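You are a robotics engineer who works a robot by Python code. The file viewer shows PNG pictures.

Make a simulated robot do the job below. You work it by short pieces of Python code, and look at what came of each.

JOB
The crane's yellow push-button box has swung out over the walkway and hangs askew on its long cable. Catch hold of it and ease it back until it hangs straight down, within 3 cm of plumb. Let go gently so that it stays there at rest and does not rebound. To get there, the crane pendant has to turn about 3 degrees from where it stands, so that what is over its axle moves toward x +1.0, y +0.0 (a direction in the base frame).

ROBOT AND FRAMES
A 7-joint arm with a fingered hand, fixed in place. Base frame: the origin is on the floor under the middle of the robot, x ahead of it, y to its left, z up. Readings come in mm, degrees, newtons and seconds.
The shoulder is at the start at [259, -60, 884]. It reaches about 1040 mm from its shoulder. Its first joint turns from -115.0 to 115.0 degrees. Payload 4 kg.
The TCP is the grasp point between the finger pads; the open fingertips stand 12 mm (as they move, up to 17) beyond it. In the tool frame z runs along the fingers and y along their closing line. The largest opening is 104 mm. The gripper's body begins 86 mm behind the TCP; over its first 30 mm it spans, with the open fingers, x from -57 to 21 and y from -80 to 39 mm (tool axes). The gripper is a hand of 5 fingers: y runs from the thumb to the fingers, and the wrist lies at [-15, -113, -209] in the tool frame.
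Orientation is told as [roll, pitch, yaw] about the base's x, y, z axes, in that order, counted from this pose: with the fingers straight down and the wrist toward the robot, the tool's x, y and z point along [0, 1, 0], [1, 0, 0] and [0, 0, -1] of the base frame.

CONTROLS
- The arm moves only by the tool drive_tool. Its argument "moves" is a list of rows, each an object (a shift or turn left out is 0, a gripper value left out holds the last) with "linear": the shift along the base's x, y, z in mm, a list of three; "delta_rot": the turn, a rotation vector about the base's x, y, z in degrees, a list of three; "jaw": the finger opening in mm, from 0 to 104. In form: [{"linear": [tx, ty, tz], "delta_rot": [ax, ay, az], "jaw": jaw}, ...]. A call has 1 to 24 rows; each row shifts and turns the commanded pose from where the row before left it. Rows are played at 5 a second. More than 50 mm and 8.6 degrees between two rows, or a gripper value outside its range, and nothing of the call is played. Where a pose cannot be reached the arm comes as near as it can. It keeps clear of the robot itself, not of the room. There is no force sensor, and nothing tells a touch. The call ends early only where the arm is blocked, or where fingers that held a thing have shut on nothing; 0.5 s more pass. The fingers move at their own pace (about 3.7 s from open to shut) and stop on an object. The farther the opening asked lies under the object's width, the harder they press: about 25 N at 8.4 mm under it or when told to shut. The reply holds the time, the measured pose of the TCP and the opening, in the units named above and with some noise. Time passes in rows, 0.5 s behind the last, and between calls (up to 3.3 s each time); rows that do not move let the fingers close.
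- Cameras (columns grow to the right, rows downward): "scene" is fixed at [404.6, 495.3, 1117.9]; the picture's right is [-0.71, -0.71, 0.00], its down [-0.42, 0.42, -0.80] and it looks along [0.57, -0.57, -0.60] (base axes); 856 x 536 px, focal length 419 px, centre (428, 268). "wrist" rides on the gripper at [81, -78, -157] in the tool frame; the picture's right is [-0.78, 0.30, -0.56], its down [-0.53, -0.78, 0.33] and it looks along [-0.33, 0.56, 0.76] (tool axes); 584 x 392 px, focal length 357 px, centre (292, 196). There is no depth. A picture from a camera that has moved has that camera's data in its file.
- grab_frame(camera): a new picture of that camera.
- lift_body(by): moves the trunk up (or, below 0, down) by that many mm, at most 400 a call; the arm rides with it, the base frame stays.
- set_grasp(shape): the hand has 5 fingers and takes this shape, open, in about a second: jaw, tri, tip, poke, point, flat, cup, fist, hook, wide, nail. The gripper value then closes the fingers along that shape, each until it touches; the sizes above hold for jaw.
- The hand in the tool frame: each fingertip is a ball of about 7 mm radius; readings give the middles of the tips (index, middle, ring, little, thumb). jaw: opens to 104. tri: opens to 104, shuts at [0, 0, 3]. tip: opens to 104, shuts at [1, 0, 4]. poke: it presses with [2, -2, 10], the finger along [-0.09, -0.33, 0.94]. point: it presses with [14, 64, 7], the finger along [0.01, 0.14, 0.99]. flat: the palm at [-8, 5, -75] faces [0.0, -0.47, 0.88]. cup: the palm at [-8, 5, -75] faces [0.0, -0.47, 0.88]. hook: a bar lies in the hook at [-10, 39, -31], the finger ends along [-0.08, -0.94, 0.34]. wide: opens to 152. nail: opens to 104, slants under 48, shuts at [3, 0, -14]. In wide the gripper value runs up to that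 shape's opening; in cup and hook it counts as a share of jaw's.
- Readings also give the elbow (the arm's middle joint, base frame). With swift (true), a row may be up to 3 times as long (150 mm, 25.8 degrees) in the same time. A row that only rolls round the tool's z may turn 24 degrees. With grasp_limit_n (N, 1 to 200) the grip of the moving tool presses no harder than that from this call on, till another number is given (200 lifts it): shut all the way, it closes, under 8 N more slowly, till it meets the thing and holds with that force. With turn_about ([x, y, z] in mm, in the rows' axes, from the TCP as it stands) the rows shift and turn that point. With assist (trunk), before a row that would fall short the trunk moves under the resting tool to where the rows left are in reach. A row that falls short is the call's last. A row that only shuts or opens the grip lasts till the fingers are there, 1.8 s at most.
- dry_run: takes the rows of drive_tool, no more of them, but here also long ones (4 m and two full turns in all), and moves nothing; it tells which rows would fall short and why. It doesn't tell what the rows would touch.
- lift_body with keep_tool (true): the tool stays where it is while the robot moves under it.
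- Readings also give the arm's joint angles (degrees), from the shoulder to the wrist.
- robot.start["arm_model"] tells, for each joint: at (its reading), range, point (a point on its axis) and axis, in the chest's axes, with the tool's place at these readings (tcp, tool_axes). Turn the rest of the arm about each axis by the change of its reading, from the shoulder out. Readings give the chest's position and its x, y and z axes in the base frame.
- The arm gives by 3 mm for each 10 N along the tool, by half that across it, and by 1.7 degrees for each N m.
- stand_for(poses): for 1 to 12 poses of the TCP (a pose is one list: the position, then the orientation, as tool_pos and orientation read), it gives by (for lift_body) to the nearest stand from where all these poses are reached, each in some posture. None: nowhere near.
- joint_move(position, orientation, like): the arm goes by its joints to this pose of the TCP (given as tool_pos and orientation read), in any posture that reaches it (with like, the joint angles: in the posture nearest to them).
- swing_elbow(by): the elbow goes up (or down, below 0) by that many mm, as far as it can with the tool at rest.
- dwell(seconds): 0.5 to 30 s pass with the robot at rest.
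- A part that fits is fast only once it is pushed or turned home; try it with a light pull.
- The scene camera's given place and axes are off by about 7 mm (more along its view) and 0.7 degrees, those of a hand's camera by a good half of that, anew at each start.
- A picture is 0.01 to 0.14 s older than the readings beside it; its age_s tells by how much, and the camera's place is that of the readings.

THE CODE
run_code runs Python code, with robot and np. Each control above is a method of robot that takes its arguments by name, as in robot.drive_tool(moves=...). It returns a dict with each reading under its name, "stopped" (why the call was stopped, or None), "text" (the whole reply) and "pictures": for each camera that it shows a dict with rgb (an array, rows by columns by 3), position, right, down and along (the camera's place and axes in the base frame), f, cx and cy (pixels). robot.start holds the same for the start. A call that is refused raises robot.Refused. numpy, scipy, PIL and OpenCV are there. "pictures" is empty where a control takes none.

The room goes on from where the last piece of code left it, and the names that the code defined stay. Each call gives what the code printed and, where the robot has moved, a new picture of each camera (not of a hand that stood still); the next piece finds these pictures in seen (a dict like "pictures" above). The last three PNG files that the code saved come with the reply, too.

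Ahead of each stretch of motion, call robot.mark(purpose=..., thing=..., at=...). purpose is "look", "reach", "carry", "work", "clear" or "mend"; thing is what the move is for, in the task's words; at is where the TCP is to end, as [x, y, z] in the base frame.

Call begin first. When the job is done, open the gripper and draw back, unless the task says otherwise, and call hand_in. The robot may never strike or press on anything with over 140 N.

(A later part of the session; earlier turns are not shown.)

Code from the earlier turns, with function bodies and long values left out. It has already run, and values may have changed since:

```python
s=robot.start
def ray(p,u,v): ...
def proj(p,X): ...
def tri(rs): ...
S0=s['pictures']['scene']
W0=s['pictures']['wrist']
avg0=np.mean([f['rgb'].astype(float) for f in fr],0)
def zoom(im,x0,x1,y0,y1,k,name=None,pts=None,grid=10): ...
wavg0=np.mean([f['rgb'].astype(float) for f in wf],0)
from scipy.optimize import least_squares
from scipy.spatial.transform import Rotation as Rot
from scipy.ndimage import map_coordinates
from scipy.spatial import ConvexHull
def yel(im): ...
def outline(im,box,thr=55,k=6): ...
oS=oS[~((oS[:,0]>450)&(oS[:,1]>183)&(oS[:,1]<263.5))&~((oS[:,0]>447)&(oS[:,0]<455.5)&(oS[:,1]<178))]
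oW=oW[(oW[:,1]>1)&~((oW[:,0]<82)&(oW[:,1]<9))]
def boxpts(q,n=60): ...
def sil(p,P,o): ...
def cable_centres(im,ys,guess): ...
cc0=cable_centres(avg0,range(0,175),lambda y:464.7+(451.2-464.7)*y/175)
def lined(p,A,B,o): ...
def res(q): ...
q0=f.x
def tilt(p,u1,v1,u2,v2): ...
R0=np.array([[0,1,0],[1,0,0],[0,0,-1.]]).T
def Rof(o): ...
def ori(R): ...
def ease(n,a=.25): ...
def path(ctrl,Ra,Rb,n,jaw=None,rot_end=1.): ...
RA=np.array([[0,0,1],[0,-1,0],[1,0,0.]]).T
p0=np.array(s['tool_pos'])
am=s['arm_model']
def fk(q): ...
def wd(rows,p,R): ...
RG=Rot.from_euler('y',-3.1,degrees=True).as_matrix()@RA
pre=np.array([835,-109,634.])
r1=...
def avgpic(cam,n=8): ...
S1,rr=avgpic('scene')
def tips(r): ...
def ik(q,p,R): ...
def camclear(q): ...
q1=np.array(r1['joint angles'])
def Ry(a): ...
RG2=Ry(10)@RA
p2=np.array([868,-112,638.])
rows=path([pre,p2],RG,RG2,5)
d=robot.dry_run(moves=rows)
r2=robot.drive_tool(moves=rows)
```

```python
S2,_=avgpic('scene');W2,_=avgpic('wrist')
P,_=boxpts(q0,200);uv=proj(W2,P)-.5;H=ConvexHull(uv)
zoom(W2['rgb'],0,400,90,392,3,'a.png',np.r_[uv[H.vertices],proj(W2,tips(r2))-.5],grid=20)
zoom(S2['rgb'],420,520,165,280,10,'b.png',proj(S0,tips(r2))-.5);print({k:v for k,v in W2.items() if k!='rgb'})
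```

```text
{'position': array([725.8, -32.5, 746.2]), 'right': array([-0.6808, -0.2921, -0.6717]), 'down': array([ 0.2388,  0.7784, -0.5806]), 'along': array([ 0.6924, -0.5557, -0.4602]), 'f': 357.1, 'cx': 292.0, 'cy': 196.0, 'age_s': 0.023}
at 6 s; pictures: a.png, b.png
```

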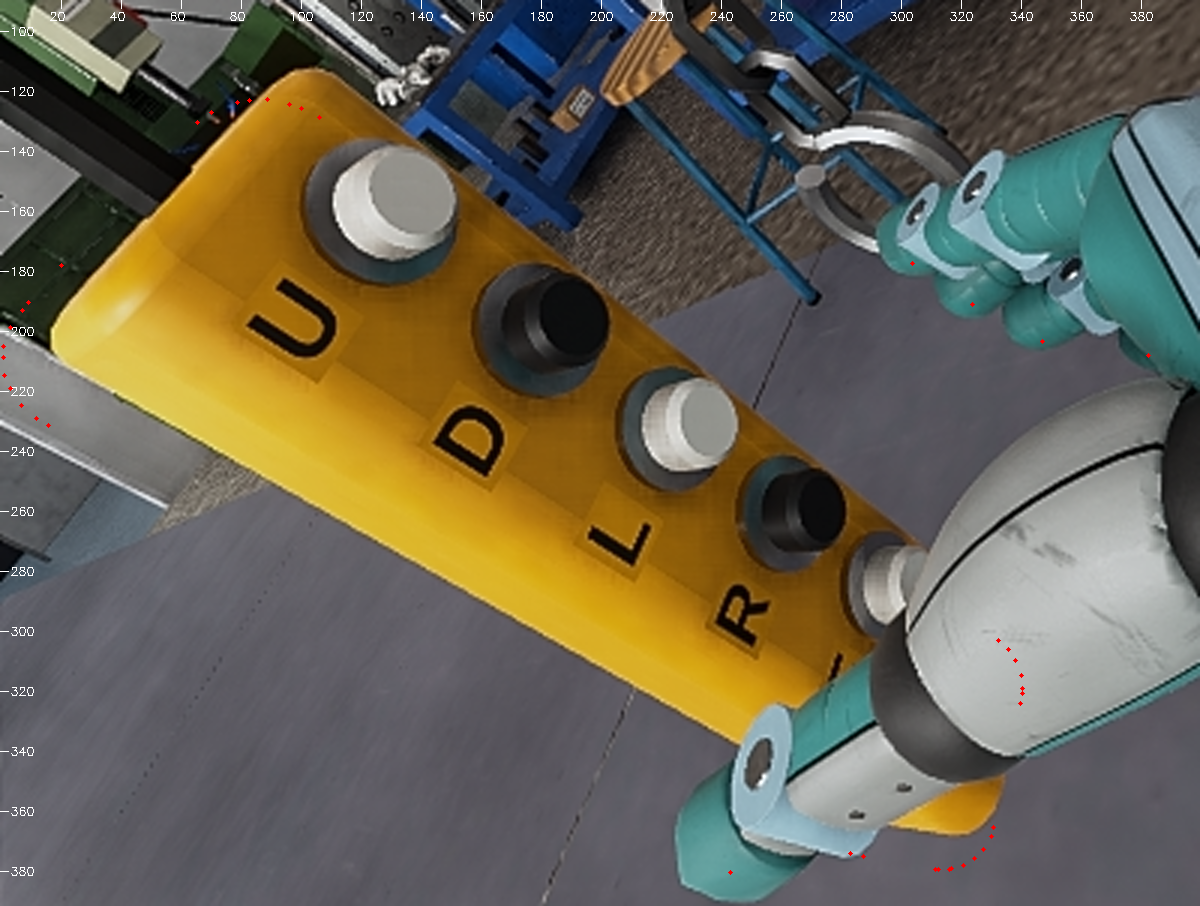

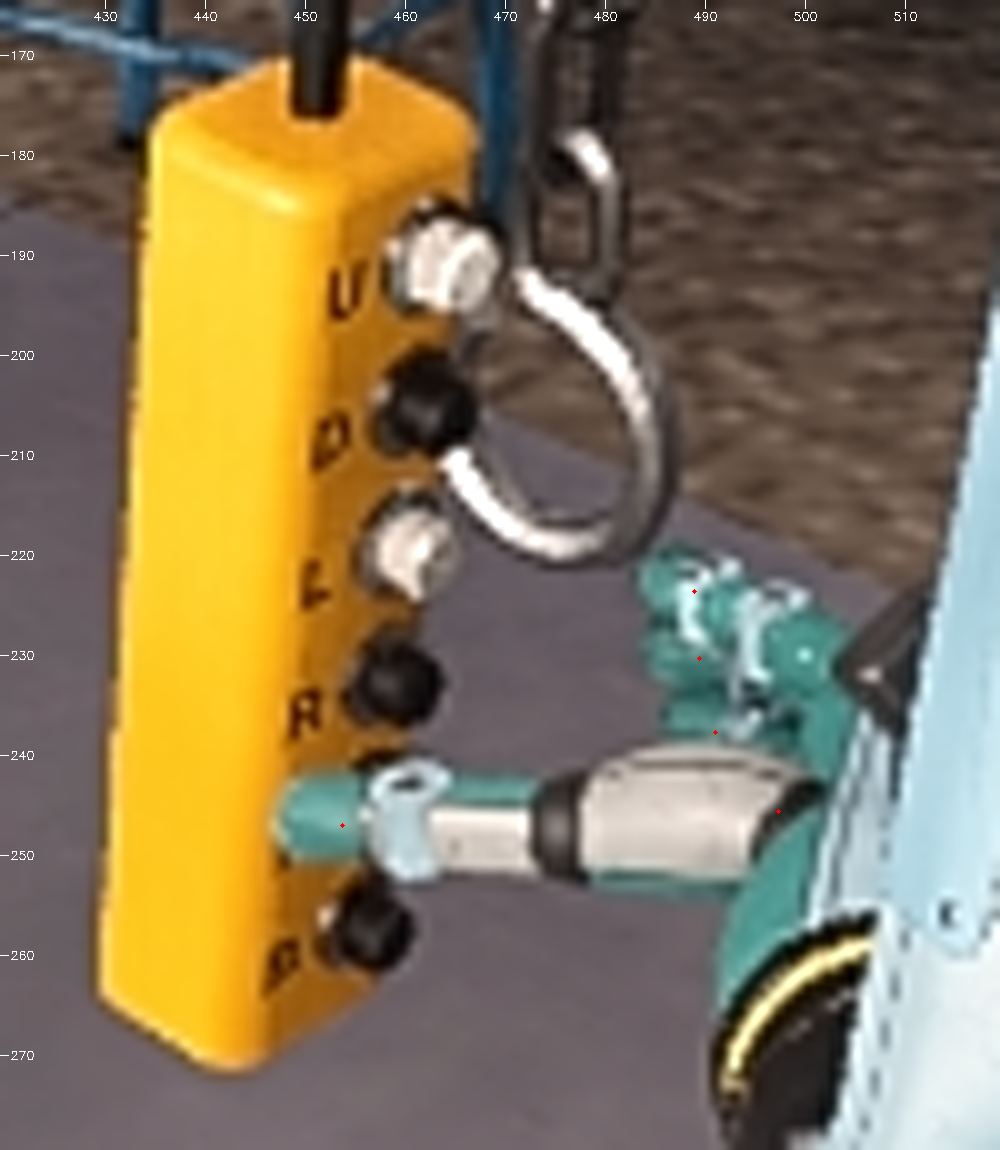

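```python
def corr(p,c):
    B=np.array([p['right'],p['down'],p['along']]).T
    B2=B@Rot.from_rotvec(c[3:6],degrees=True).as_matrix()
    o=dict(p);o['position']=p['position']+B@c[:3];o['right'],o['down'],o['along']=B2.T
    return o
oW2=outline(W2['rgb'],(10,312,105,345),55)[::24]
oW2=oW2[((oW2[:,0]<240)&(oW2[:,1]>210+(oW2[:,0]-20)*.5-8))|((oW2[:,0]<133)&~((oW2[:,0]>98)&(oW2[:,1]>133)))]
edge=np.array([[160,154.],[170,162],[180,170.3],[210,194.8],[220,203],[255,231],[290,259.5]])
oW2b=outline(W2['rgb'],(296,340,345,375),55)[::12];oW2b=oW2b[oW2b[:,1]>364-(oW2b[:,0]-298)*.35]
oW2=np.r_[oW2,edge,oW2b]
def res2(x,ret=False):
    q=x[:9];cs=x[9:15];cw=x[15:21];F=np.r_[x[21:23],4];K=x[23:25]
    S=corr(S0,cs);Wa=corr(W0,cw);Wb=corr(W2,cw)
    P,R=boxpts(q,300)
    r={'sS':sil(S,P,oS)/.4*.3,'sW0':sil(Wa,P,oW)/.8*.4,'sW2':sil(Wb,P,oW2)/.7*.4,
     'cab':lined(S,q[:3],q[:3]+R[:,2]*500,cc0[:,:2])/.3*.4,
     'cabW':lined(Wb,q[:3],q[:3]+R[:,2]*200,np.array([[1,115.],[53,152]]))/2,
     'tS':np.r_[(proj(S,tips(r2)[[0,4]])-.5-[[486.2,222.2],[450.8,246.3]]).ravel(),(proj(S,tips(r1)[[0,4]])-.5-[[498,230],[461.8,254.8]]).ravel(),(proj(S,tips(s)[[0,4]])-.5-[[652.8,129],[721,143]]).ravel()]/.9,
     'tW':(proj(Wb,tips(r2)[[0,1,2,4]])-.5-[[303.5,169],[323,183.5],[345,194],[243,370]]).ravel()/3,
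     'foot':np.r_[proj(S,F)-.5-[412.2,194.2],proj(Wb,F)-.5-[271,189],proj(Wa,F)-.5-[369,101]]/1.2,
     'chain':lined(S,np.r_[K,600],np.r_[K,1000],np.array([[489.8,10],[476.3,187]]))/.4,
     'prior':np.r_[cs[:3]/5,cs[3:]/.45,cw[:3]/3,cw[3:]/.3,(K-[1040,-352])/20,q[8]/2]}
    return r if ret else np.concatenate(list(r.values()))
f=least_squares(res2,np.r_[q0+[-3,-9,0,0,0,0,-3,0,0],np.zeros(12),2000,-1000,1040,-352],loss='soft_l1',x_scale='jac')
X=f.x;np.set_printoptions(suppress=True,precision=2)
print(X[:9],X[9:15],X[15:21],X[21:]);print(np.sqrt(np.diag(np.linalg.inv(f.jac.T@f.jac)))[:9])
print({k:round(float(np.sqrt(np.mean(v**2))),2) for k,v in res2(X,True).items()})
qb=X[:9];SC=corr(S0,X[9:15]);cw=X[15:21];Wb=corr(W2,cw)
P,Rb=boxpts(qb,300);uv=proj(Wb,P)-.5;H=ConvexHull(uv)
zoom(W2['rgb'],0,400,90,392,3,'a.png',np.r_[uv[H.vertices],oW2],grid=20)
B=tri([ray(SC,466.7,192.5),ray(Wb,137.5,153)]);print('U button tip',B,(B[0]-qb[:3])@Rb)
```

```text
[ 939.81 -112.83  637.23   23.41   29.36  117.72    7.81   -3.38   -0.97] [ 4.37  0.83  0.12 -0.15  0.12  0.02] [-0.64  2.17 -4.02 -0.31  0.36 -0.1 ] [ 2013.56 -1006.61  1045.5   -347.84]
[1.86 1.4  1.7  0.6  0.39 0.76 0.9  0.2  0.98]
{'sS': 0.16, 'sW0': 0.27, 'sW2': 0.25, 'cab': 0.25, 'cabW': 0.86, 'tS': 0.54, 'tW': 0.7, 'foot': 0.44, 'chain': 0.15, 'prior': 0.65}
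U button tip (array([ 895.78, -121.25,  727.07]), [np.float64(0.9156306121471225), np.float64(0.9156306121470228)]) [-38.5   -9.08  92.28]
at 6 s; pictures: a.png
```

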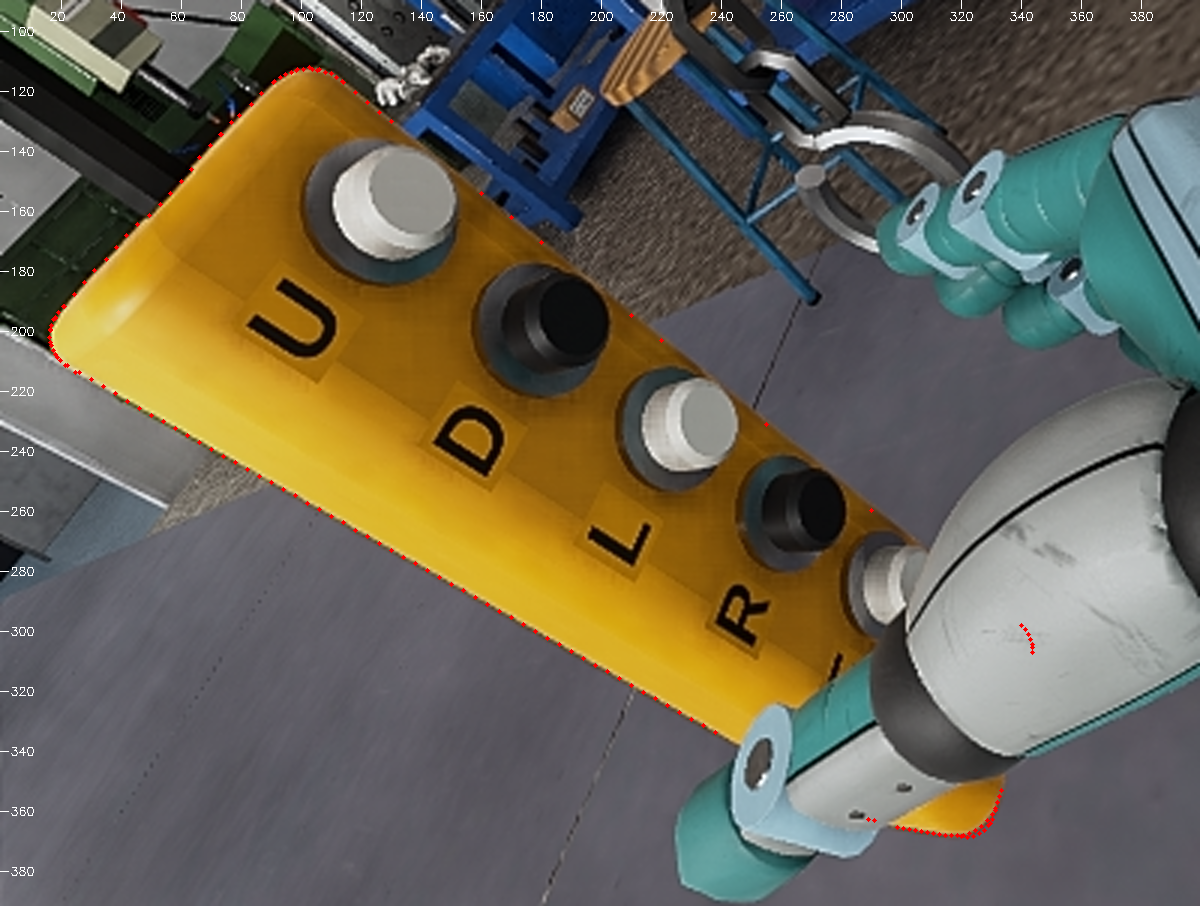

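```python
pg=np.array([939,-113.5,637.])
robot.mark(purpose='reach',thing="crane's yellow push-button box",at=pg.tolist())
rows=path([p2,pg],RG2,RG2,6)
for r,j in zip(rows,[104,100,95,90,85,80]):r['jaw']=j
r3=robot.drive_tool(moves=rows,grasp_limit_n=14);print(r3['text'],r3['stopped']);print(tips(r3))
```

```text
clock: 8.0
tool_pos: [939.1, -113.0, 638.6]
orientation: [80.4, 0.2, -90.1]
opening: 79.4
shape: jaw
fingertips: [[5.9, 45.3, 4.2], [-11.7, 48.4, 4.0], [-27.3, 48.0, 0.4], [-41.7, 46.6, -14.2], [0.1, -45.4, 4.4]]
joint angles: [7.7, 67.0, 17.7, 109.9, 37.6, -88.8, 68.8]
elbow: [662.3, -102.7, 1011.4]
joints allow a turn about the tool's z of: [190.0, -180.0]
trunk travel left (down, up): [-419.0, 491.0]
chest position: [260.8, -0.3, 886.6]
chest axes: [[1.0, 0.0, -0.0006], [0.0, 1.0, 0.0001], [0.0006, -0.0001, 1.0]] None
[[ 944.15 -158.33  643.56]
 [ 941.01 -161.36  626.23]
 [ 934.86 -160.9   611.45]
 [ 918.06 -159.43  599.69]
 [ 943.53  -67.61  638.12]]
at 8 s; pictures: scene, wrist
```

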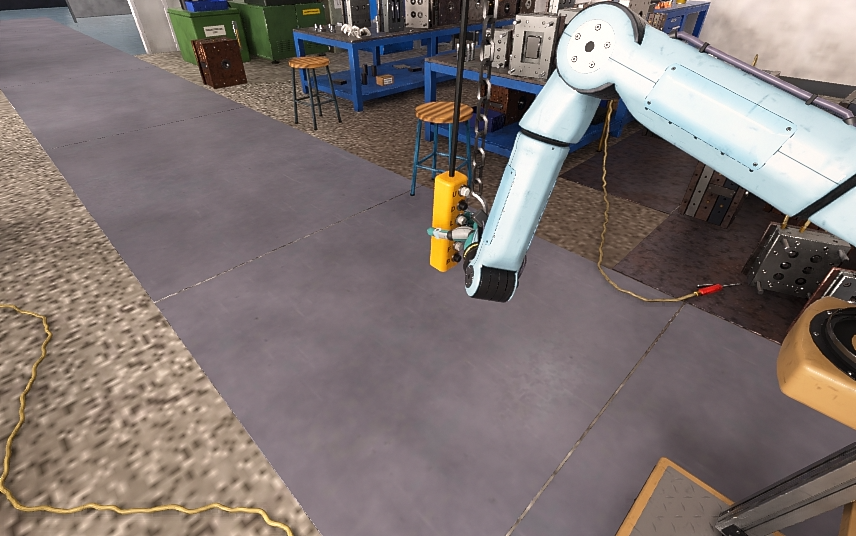

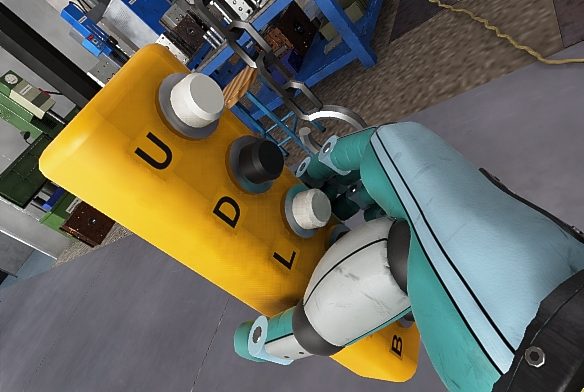

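```python
W3,_=avgpic('wrist',4)
r4=robot.drive_tool(moves=[{'jaw':53}],grasp_limit_n=14);print(r4['text'],r4['stopped']);print(tips(r4))
S4,_=avgpic('scene');W4,_=avgpic('wrist')
uv=proj(corr(W4,cw),P)-.5;H=ConvexHull(uv)
zoom(W4['rgb'],0,480,20,392,2,'a.png',uv[H.vertices],grid=40)
zoom(S4['rgb'],410,510,165,280,9,'b.png');
```

```text
clock: 9.6
tool_pos: [938.9, -113.3, 638.5]
orientation: [80.3, 0.1, -90.0]
opening: 54.7
shape: jaw
fingertips: [[5.5, 33.9, 4.3], [-10.5, 35.9, 4.9], [-27.8, 35.4, 0.2], [-43.0, 35.4, -12.0], [0.5, -35.6, 2.7]]
joint angles: [7.7, 67.0, 17.6, 109.9, 37.5, -88.8, 68.8]
elbow: [662.3, -102.7, 1011.4]
joints allow a turn about the tool's z of: [190.0, -180.0]
trunk travel left (down, up): [-419.0, 491.0]
chest position: [260.8, -0.4, 886.6]
chest axes: [[1.0, 0.0, -0.0007], [0.0, 1.0, 0.0002], [0.0007, -0.0002, 1.0]] None
[[ 944.07 -147.21  643.14]
 [ 941.96 -149.18  627.26]
 [ 934.41 -148.65  611.  ]
 [ 919.83 -148.63  598.07]
 [ 941.65  -77.7   638.6 ]]
at 10 s; pictures: scene, wrist, a.png, b.png
```

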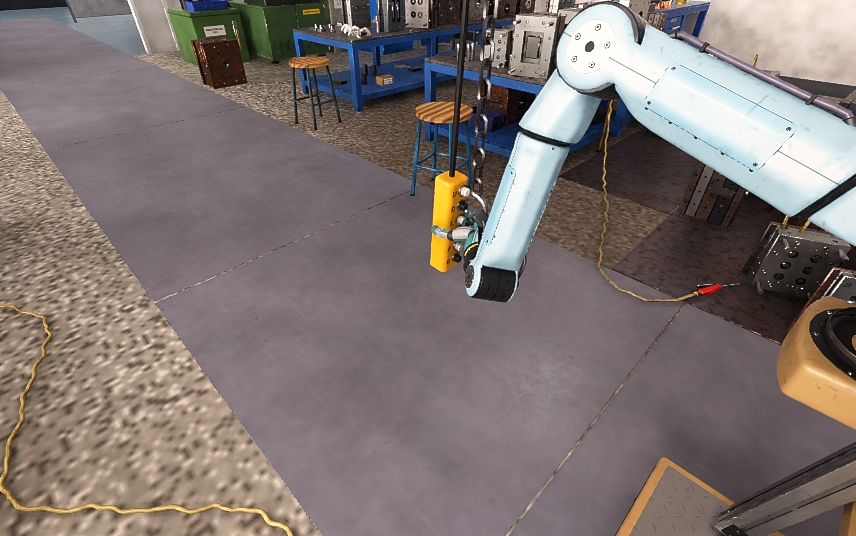

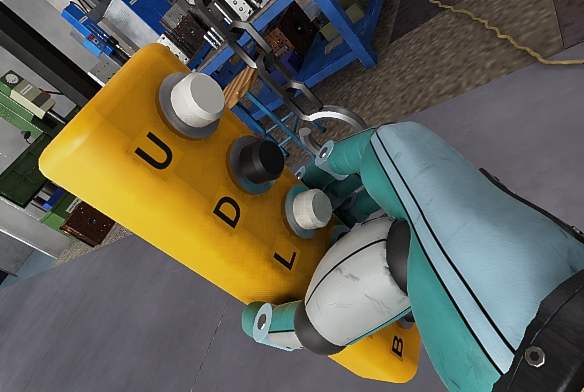

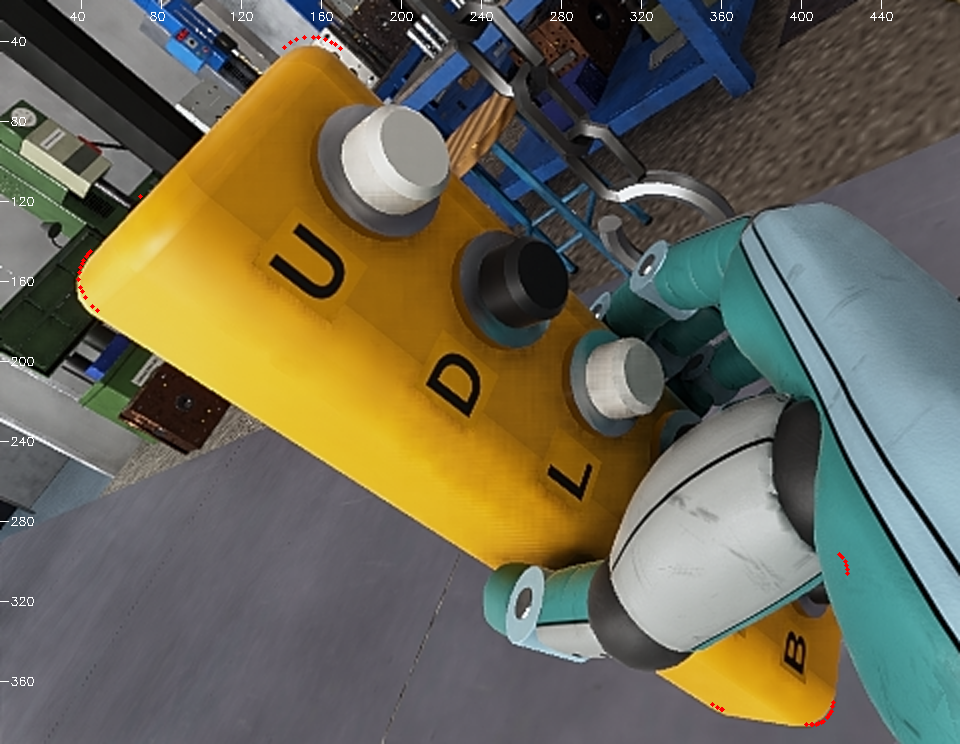

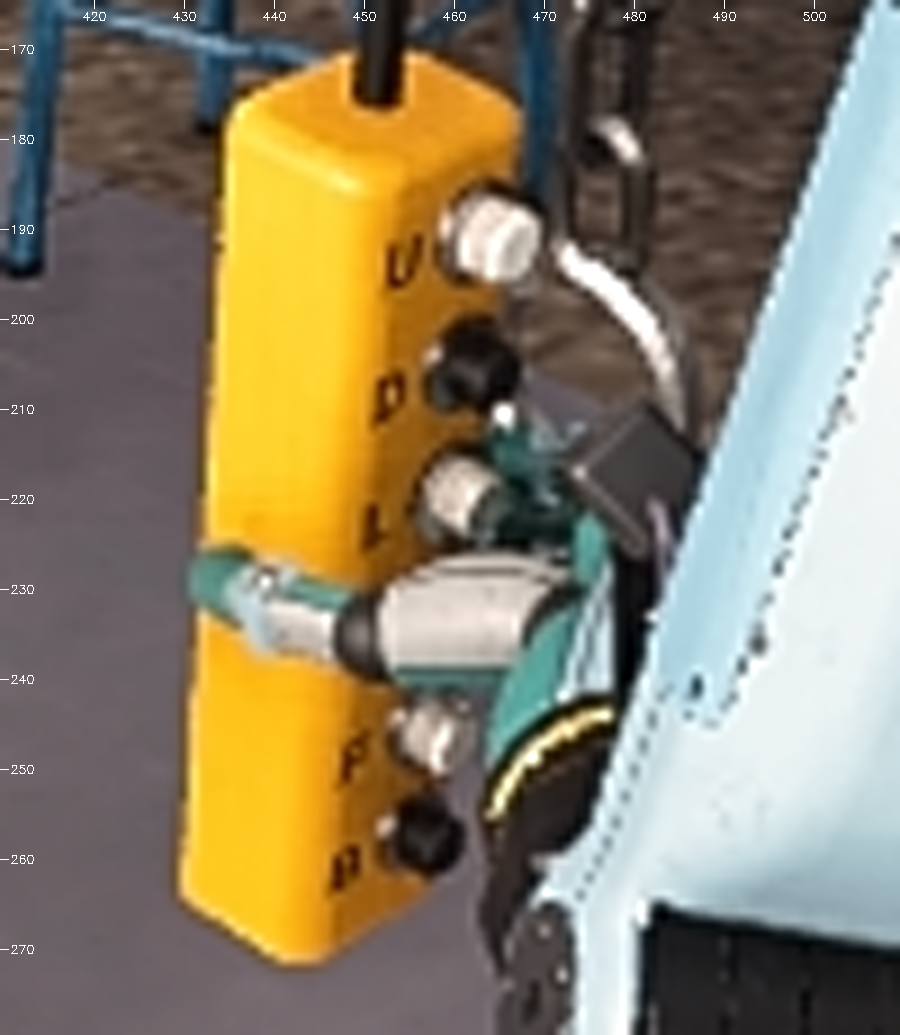

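```python
p5=pg+[-60,0,-2.5];R5=Ry(1.8)@RG2
robot.mark(purpose='work',thing="crane's yellow push-button box",at=p5.tolist())
r5=robot.drive_tool(moves=path([pg,p5],RG2,R5,9));print(r5['text'],r5['stopped'])
S5,_=avgpic('scene',12);W5,_=avgpic('wrist',4)
zoom(S5['rgb'],430,530,0,300,4,'a.png',grid=20);print(camclear(np.array(r5['joint angles'])))
```

```text
clock: 11.8
tool_pos: [880.3, -112.1, 635.2]
orientation: [78.3, -0.1, -90.1]
opening: 54.9
shape: jaw
fingertips: [[5.5, 33.9, 4.3], [-10.5, 35.9, 4.9], [-27.8, 35.4, 0.2], [-43.0, 35.4, -12.0], [0.5, -35.6, 2.7]]
joint angles: [8.1, 65.5, 17.9, 119.9, 38.3, -94.0, 72.7]
elbow: [661.7, -104.4, 1028.3]
joints allow a turn about the tool's z of: [190.0, -140.0]
trunk travel left (down, up): [-419.0, 491.0]
chest position: [260.7, -0.3, 886.7]
chest axes: [[1.0, 0.0, -0.0006], [0.0, 1.0, 0.0002], [0.0006, -0.0002, 1.0]] None
64.77656424675914
at 12 s; pictures: scene, wrist, a.png
```

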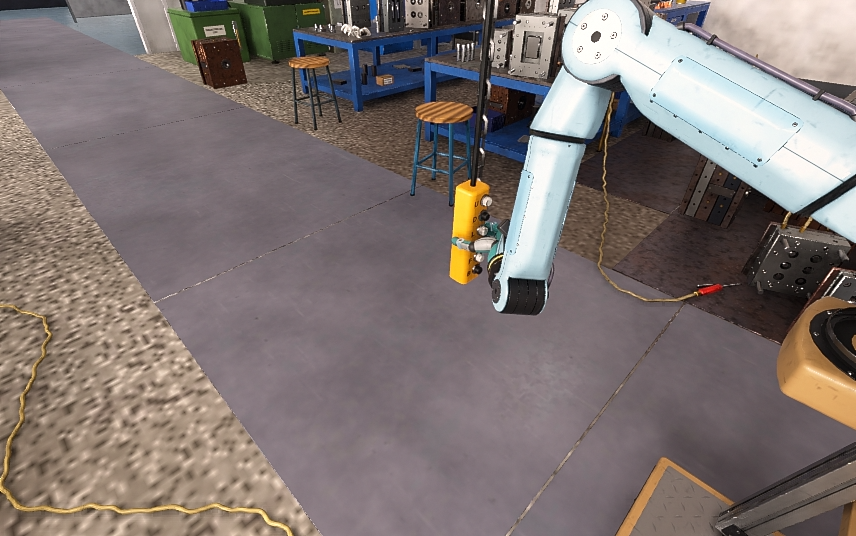

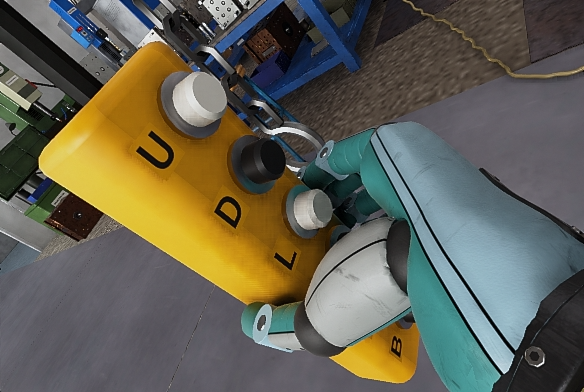

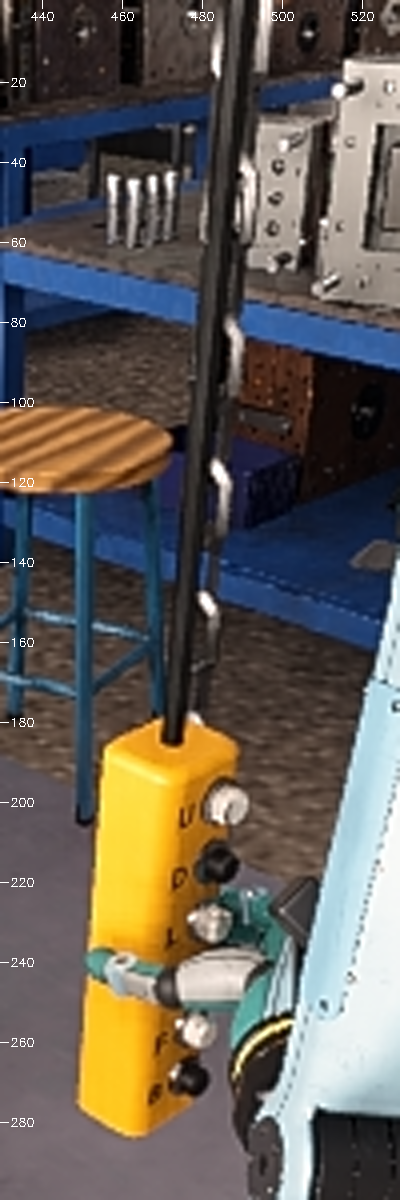

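```python
from scipy.special import erf
def fitcable(im,bg,u0,u1,vend):
    vs=np.arange(1,vend-8);us=np.round(u0+(u1-u0)*vs/vend).astype(int)[:,None]+np.arange(-8,9)
    V=np.repeat(vs[:,None],17,1);I=im[V,us].mean(2);Bg=bg[V,us].mean(2)
    def rs(x):
        c=x[0]+(x[1]-x[0])*V/vend;w=x[2]+(x[3]-x[2])*V/vend;d=us-c
        a=.5*(erf((d+w)/.55)-erf((d-w)/.55));t=np.clip(d/w,-1,1)
        return (a*(x[4]+x[5]*t+x[6]*t*t)+(1-a)*Bg*x[7]-I).ravel()
    f=least_squares(rs,[u0,u1,4,2.8,30,0,-10,1],loss='soft_l1',f_scale=6);x=f.x
    def onplane(u,v):
        o,d=ray(SC,u+.5,v+.5);return o+d*(-113-o[1])/d[1]
    A=onplane(x[0],0);B=onplane(x[1],vend)
    sl=(A[0]-B[0])/(A[2]-B[2])
    print(x[:4],A,B)
    return np.degrees(np.arctan(sl)),B[0]+sl*(637-B[2])
a0=fitcable(avg0,S5['rgb'],465.2,451.1,175)
a4=fitcable(S4['rgb'],S5['rgb'],465.2,451.3,175)
a5=fitcable(S5['rgb'],S2['rgb'],489,472.3,184)
print(a0,a4,a5)
L=(a4[1]-a5[1])/(np.tan(np.radians(a5[0]))-np.tan(np.radians(a4[0])))
print('L',L,'plumb x',a5[1]+L*np.tan(np.radians(a5[0])),'chain',tilt(SC,489.8,10,476.3,187))
```

```text
[465.11 451.1    3.61   2.68] [ 916.37 -113.   1059.41] [ 932.29 -113.    754.79]
[465.37 451.33   3.6    2.71] [ 915.81 -113.   1059.44] [ 931.66 -113.    754.99]
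[489.76 472.42   3.75   2.77] [ 867.04 -113.   1061.98] [ 875.38 -113.    753.82]
(np.float64(-2.9930165965993254), np.float64(938.4522443482753)) (np.float64(-2.9810722133713963), np.float64(937.8072317276689)) (np.float64(-1.55070341652974), np.float64(878.5440217139504))
L 2370.0510928045387 plumb x 814.3832056232475 chain 0.05215179636532753
at 12 s; pictures: none, as the robot has not moved
```

```python
p6=p5+[-65,0,-0.9];R6=Ry(3.0)@RG2
rows=path([p5,p6],R5,R6,11)
robot.mark(purpose='work',thing="crane's yellow push-button box",at=p6.tolist())
r6=robot.drive_tool(moves=rows);print(r6['text'],r6['stopped'])
S6,_=avgpic('scene',12);W6,_=avgpic('wrist',4)
def cab(S,x=813):
    b=proj(SC,[x,-113,753])-.5;a=proj(SC,[x,-113,1064])-.5
    return fitcable(S['rgb'],avg0,a[0],b[0],int(b[1]))
print(cab(S6))
zoom(S6['rgb'],450,570,0,330,4,'a.png',grid=20);print(camclear(np.array(r6['joint angles'])))
```

```text
clock: 14.5
tool_pos: [814.9, -113.3, 635.7]
orientation: [77.2, -0.1, -90.1]
opening: 54.9
shape: jaw
fingertips: [[5.4, 35.5, 4.2], [-10.5, 35.9, 4.9], [-27.8, 35.4, 0.2], [-43.0, 35.4, -12.0], [1.3, -36.4, 3.2]]
joint angles: [8.1, 65.5, 18.0, 129.6, 39.3, -100.9, 78.1]
elbow: [661.0, -104.5, 1025.1]
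joints allow a turn about the tool's z of: [190.0, -120.0]
trunk travel left (down, up): [-419.0, 491.0]
chest position: [260.7, -0.4, 886.7]
chest axes: [[1.0, 0.0, -0.0005], [0.0, 1.0, 0.0002], [0.0005, -0.0002, 1.0]] None
[518.4  497.4    3.93   2.76] [ 814.91 -113.   1064.69] [ 813.95 -113.    753.84]
(np.float64(0.17629284023754774), np.float64(813.5925492422015))
49.83632537078989
at 15 s; pictures: scene, wrist, a.png
```

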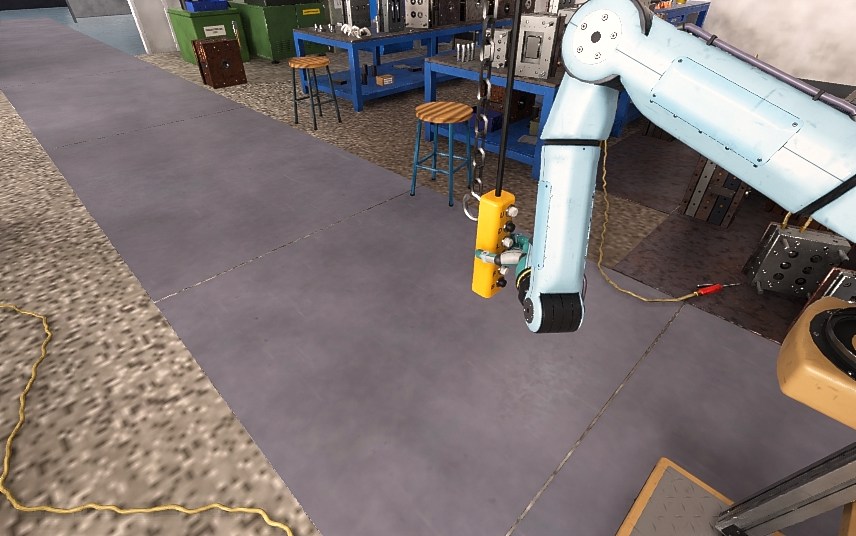

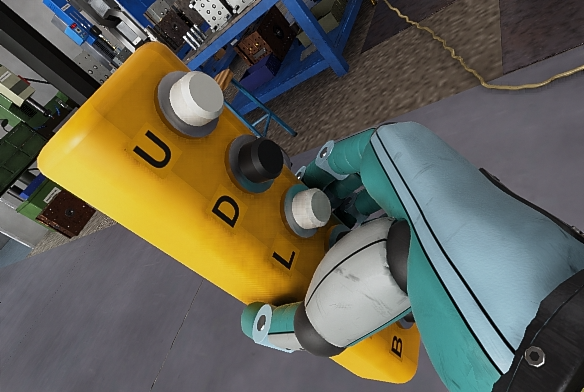

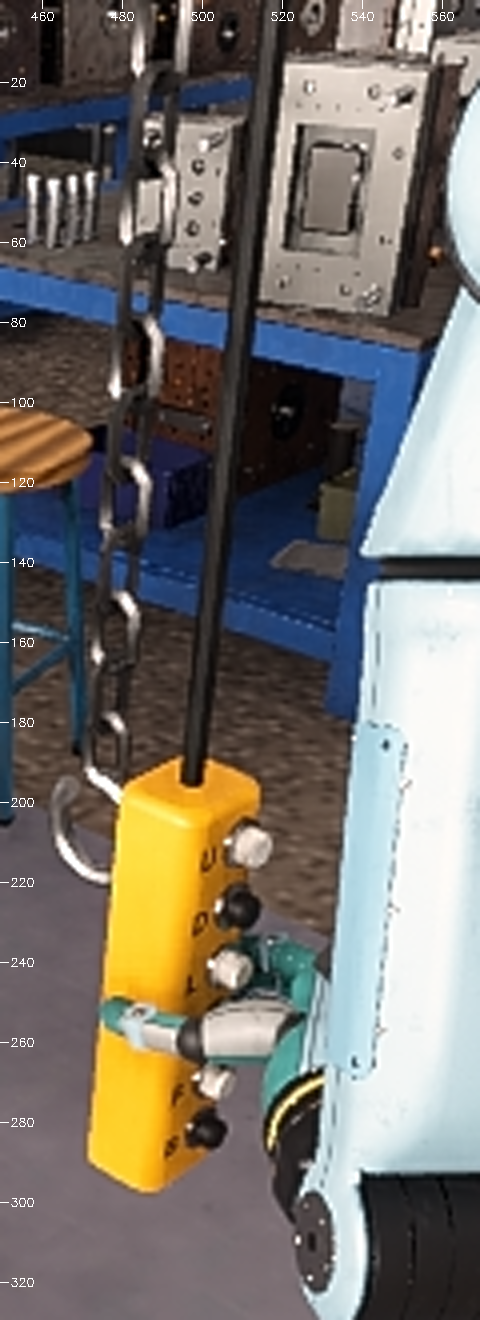

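```python
def edge_line(im,v0,v1,u0,u1,ch):
    o=[]
    for v in range(v0,v1):
        xs=u0+(u1-u0)*(v-v0)/(v1-v0)+np.arange(-3,3,.1)
        pr=map_coordinates(ch,[np.full_like(xs,v),xs],order=3);g=np.abs(np.gradient(pr))**3
        o.append(((xs*g).sum()/g.sum(),v))
    o=np.array(o);f=least_squares(lambda p:np.polyval(p,o[:,1])-o[:,0],np.polyfit(o[:,1],o[:,0],1),loss='soft_l1',f_scale=.2)
    return tilt(SC,np.polyval(f.x,v0),v0,np.polyval(f.x,v1),v1),np.std(f.fun)
ch=avg0[...,2]-avg0[...,0]
print('bench leg',edge_line(avg0,98,176,543.5,531.5,ch),edge_line(avg0,100,174,556.5,544.5,ch))
q6=np.array(r6['joint angles'])
for p7,pt in(([690,-113,575],35),([680,-113,560],38),([680,-125,580],38)):
    p7=np.array(p7,float);q=q6;o=[]
    for t in(.25,.5,.75,1):
        q,e=ik(q,p6+(p7-p6)*t,Ry(13+(pt-13)*t)@RA);o.append((round(q[3]),round(q[5]),round(camclear(q)),round(fk(q)[2][3][0])))
    print(p7,pt,o,robot.dry_run(moves=path([p6,p7],R6,Ry(pt)@RA,9))['text'])
```

```text
bench leg (np.float64(0.17637777827680112), np.float64(0.34225307053224757)) (np.float64(-0.35304900625763214), np.float64(0.9548163439798266))
[ 690. -113.  575.] 35 [(134, -100, 52, 658), (138, -99, 54, 659), (141, -98, 57, 661), (144, -97, 59, 663)] every row is in reach
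fingertips at the last pose, as now bent (base frame): [[697.0, -146.0, 578.0], [687.0, -146.0, 564.0], [675.0, -146.0, 553.0], [656.0, -146.0, 547.0], [693.0, -75.0, 574.0]]
[ 680. -113.  560.] 38 [(134, -100, 53, 659), (138, -98, 56, 661), (141, -97, 59, 663), (144, -95, 62, 666)] every row is in reach
fingertips at the last pose, as now bent (base frame): [[687.0, -146.0, 562.0], [676.0, -146.0, 549.0], [663.0, -146.0, 539.0], [644.0, -146.0, 534.0], [683.0, -75.0, 559.0]]
[ 680. -125.  580.] 38 [(135, -99, 54, 657), (139, -98, 57, 656), (143, -96, 61, 656), (146, -94, 65, 656)] every row is in reach
fingertips at the last pose, as now bent (base frame): [[687.0, -159.0, 582.0], [676.0, -159.0, 569.0], [663.0, -159.0, 559.0], [644.0, -159.0, 554.0], [683.0, -88.0, 579.0]]
at 15 s; pictures: scene, wrist
```

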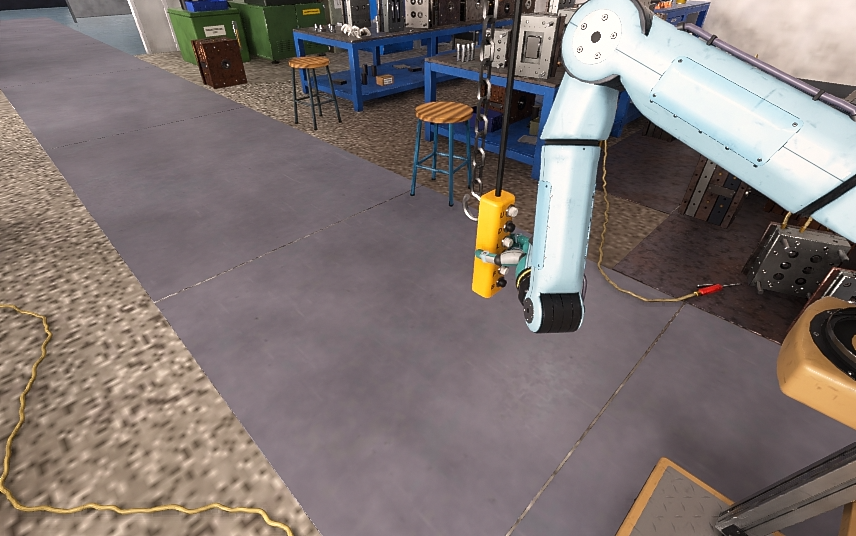

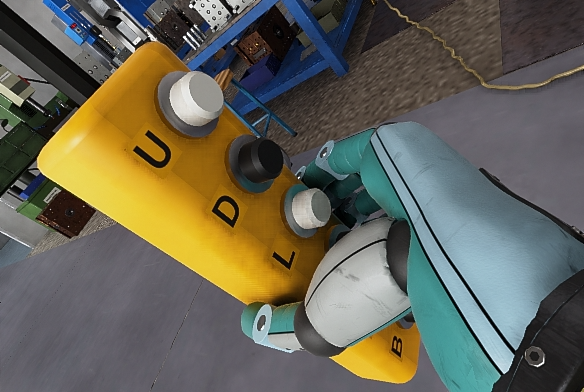

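```python
p7=np.array([680,-113.5,560.]);R7=Ry(38)@RA
robot.mark(purpose='clear',thing="crane's yellow push-button box",at=p7.tolist())
r7=robot.drive_tool(moves=[{'jaw':58},{'jaw':64},{'jaw':82}]);print(r7['text'],r7['stopped'])
for i in range(4):
    S7,_=avgpic('scene',4);print(cab(S7))
```

```text
clock: 16.3
tool_pos: [814.7, -111.8, 636.4]
orientation: [77.1, 0.2, -90.0]
opening: 82.0
shape: jaw
fingertips: [[6.9, 47.6, 3.8], [-10.5, 47.3, 4.3], [-26.7, 48.9, 0.8], [-42.4, 49.2, -14.7], [-0.1, -48.8, 2.7]]
joint angles: [8.1, 65.5, 18.1, 129.6, 39.3, -100.8, 78.2]
elbow: [658.5, -106.1, 1021.3]
joints allow a turn about the tool's z of: [190.0, -120.0]
trunk travel left (down, up): [-419.0, 491.0]
chest position: [260.7, -0.3, 886.6]
chest axes: [[1.0, 0.0, -0.0006], [0.0, 1.0, 0.0001], [0.0006, -0.0001, 1.0]] None
[518.44 497.46   3.95   2.75] [ 814.85 -113.   1064.7 ] [ 813.81 -113.    753.89]
(np.float64(0.19088040583702712), np.float64(813.4206210485634))
[518.44 497.47   3.96   2.75] [ 814.85 -113.   1064.7 ] [ 813.8  -113.    753.89]
(np.float64(0.19239642590592743), np.float64(813.4106960124309))
[518.44 497.46   3.96   2.75] [ 814.85 -113.   1064.7 ] [ 813.81 -113.    753.89]
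(np.float64(0.19077904781921068), np.float64(813.4213645896064))
[518.44 497.46   3.96   2.75] [ 814.85 -113.   1064.7 ] [ 813.81 -113.    753.89]
(np.float64(0.19094203812683078), np.float64(813.4201761795827))
at 16 s; pictures: scene, wrist
```

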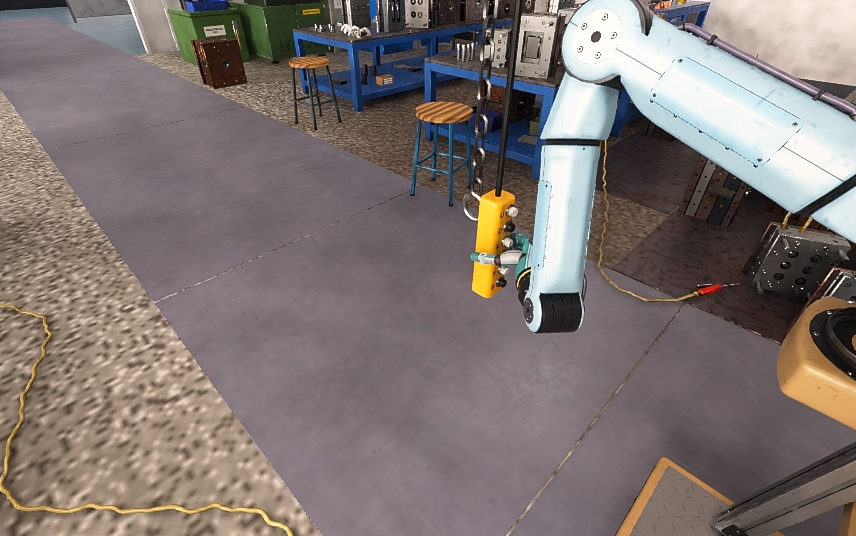

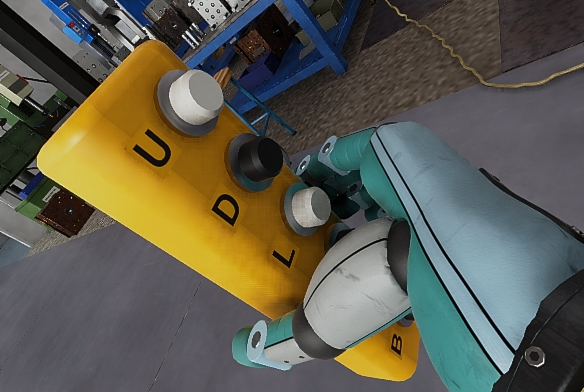

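```python
r8=robot.drive_tool(moves=path([p6,p7],R6,R7,9,jaw=104));print(r8['text'],r8['stopped'])
S8,_=avgpic('scene',4);print(cab(S8))
robot.dwell(seconds=1)
S9,_=avgpic('scene',4);print(cab(S9))
```

```text
clock: 18.6
tool_pos: [680.6, -111.7, 561.8]
orientation: [52.0, 0.0, -90.1]
opening: 95.8
shape: jaw
fingertips: [[5.4, 58.9, 3.4], [-10.5, 58.6, 3.8], [-28.1, 59.8, 0.4], [-43.1, 57.1, -18.7], [-0.6, -58.8, 2.8]]
joint angles: [8.4, 68.9, 19.2, 143.9, 45.5, -95.3, 74.2]
elbow: [663.3, -102.5, 999.7]
joints allow a turn about the tool's z of: [190.0, -90.0]
trunk travel left (down, up): [-419.0, 491.0]
chest position: [260.7, -0.3, 886.7]
chest axes: [[1.0, 0.0, -0.0006], [0.0, 1.0, 0.0001], [0.0006, -0.0001, 1.0]] None
[518.44 497.47   3.95   2.74] [ 814.84 -113.   1064.7 ] [ 813.81 -113.    753.89]
(np.float64(0.19126640723491117), np.float64(813.4153297220073))
[518.44 497.47   3.95   2.75] [ 814.84 -113.   1064.7 ] [ 813.8  -113.    753.89]
(np.float64(0.19249412835155816), np.float64(813.4056100965809))
at 21 s; pictures: scene, wrist
```

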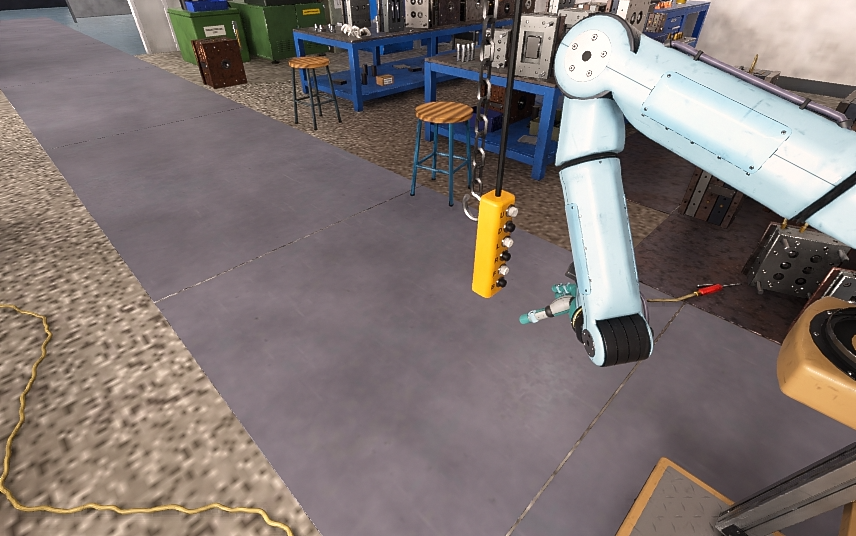

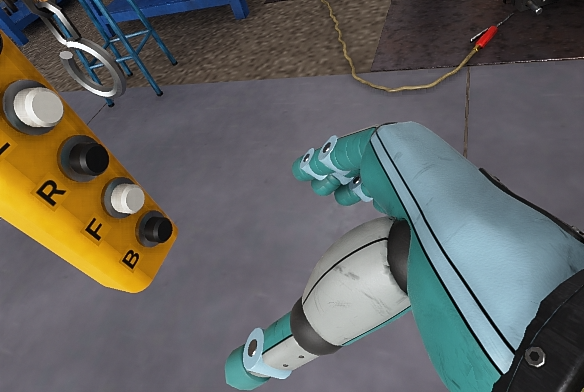

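Request:
hand_in()

```text
Handed in.
```

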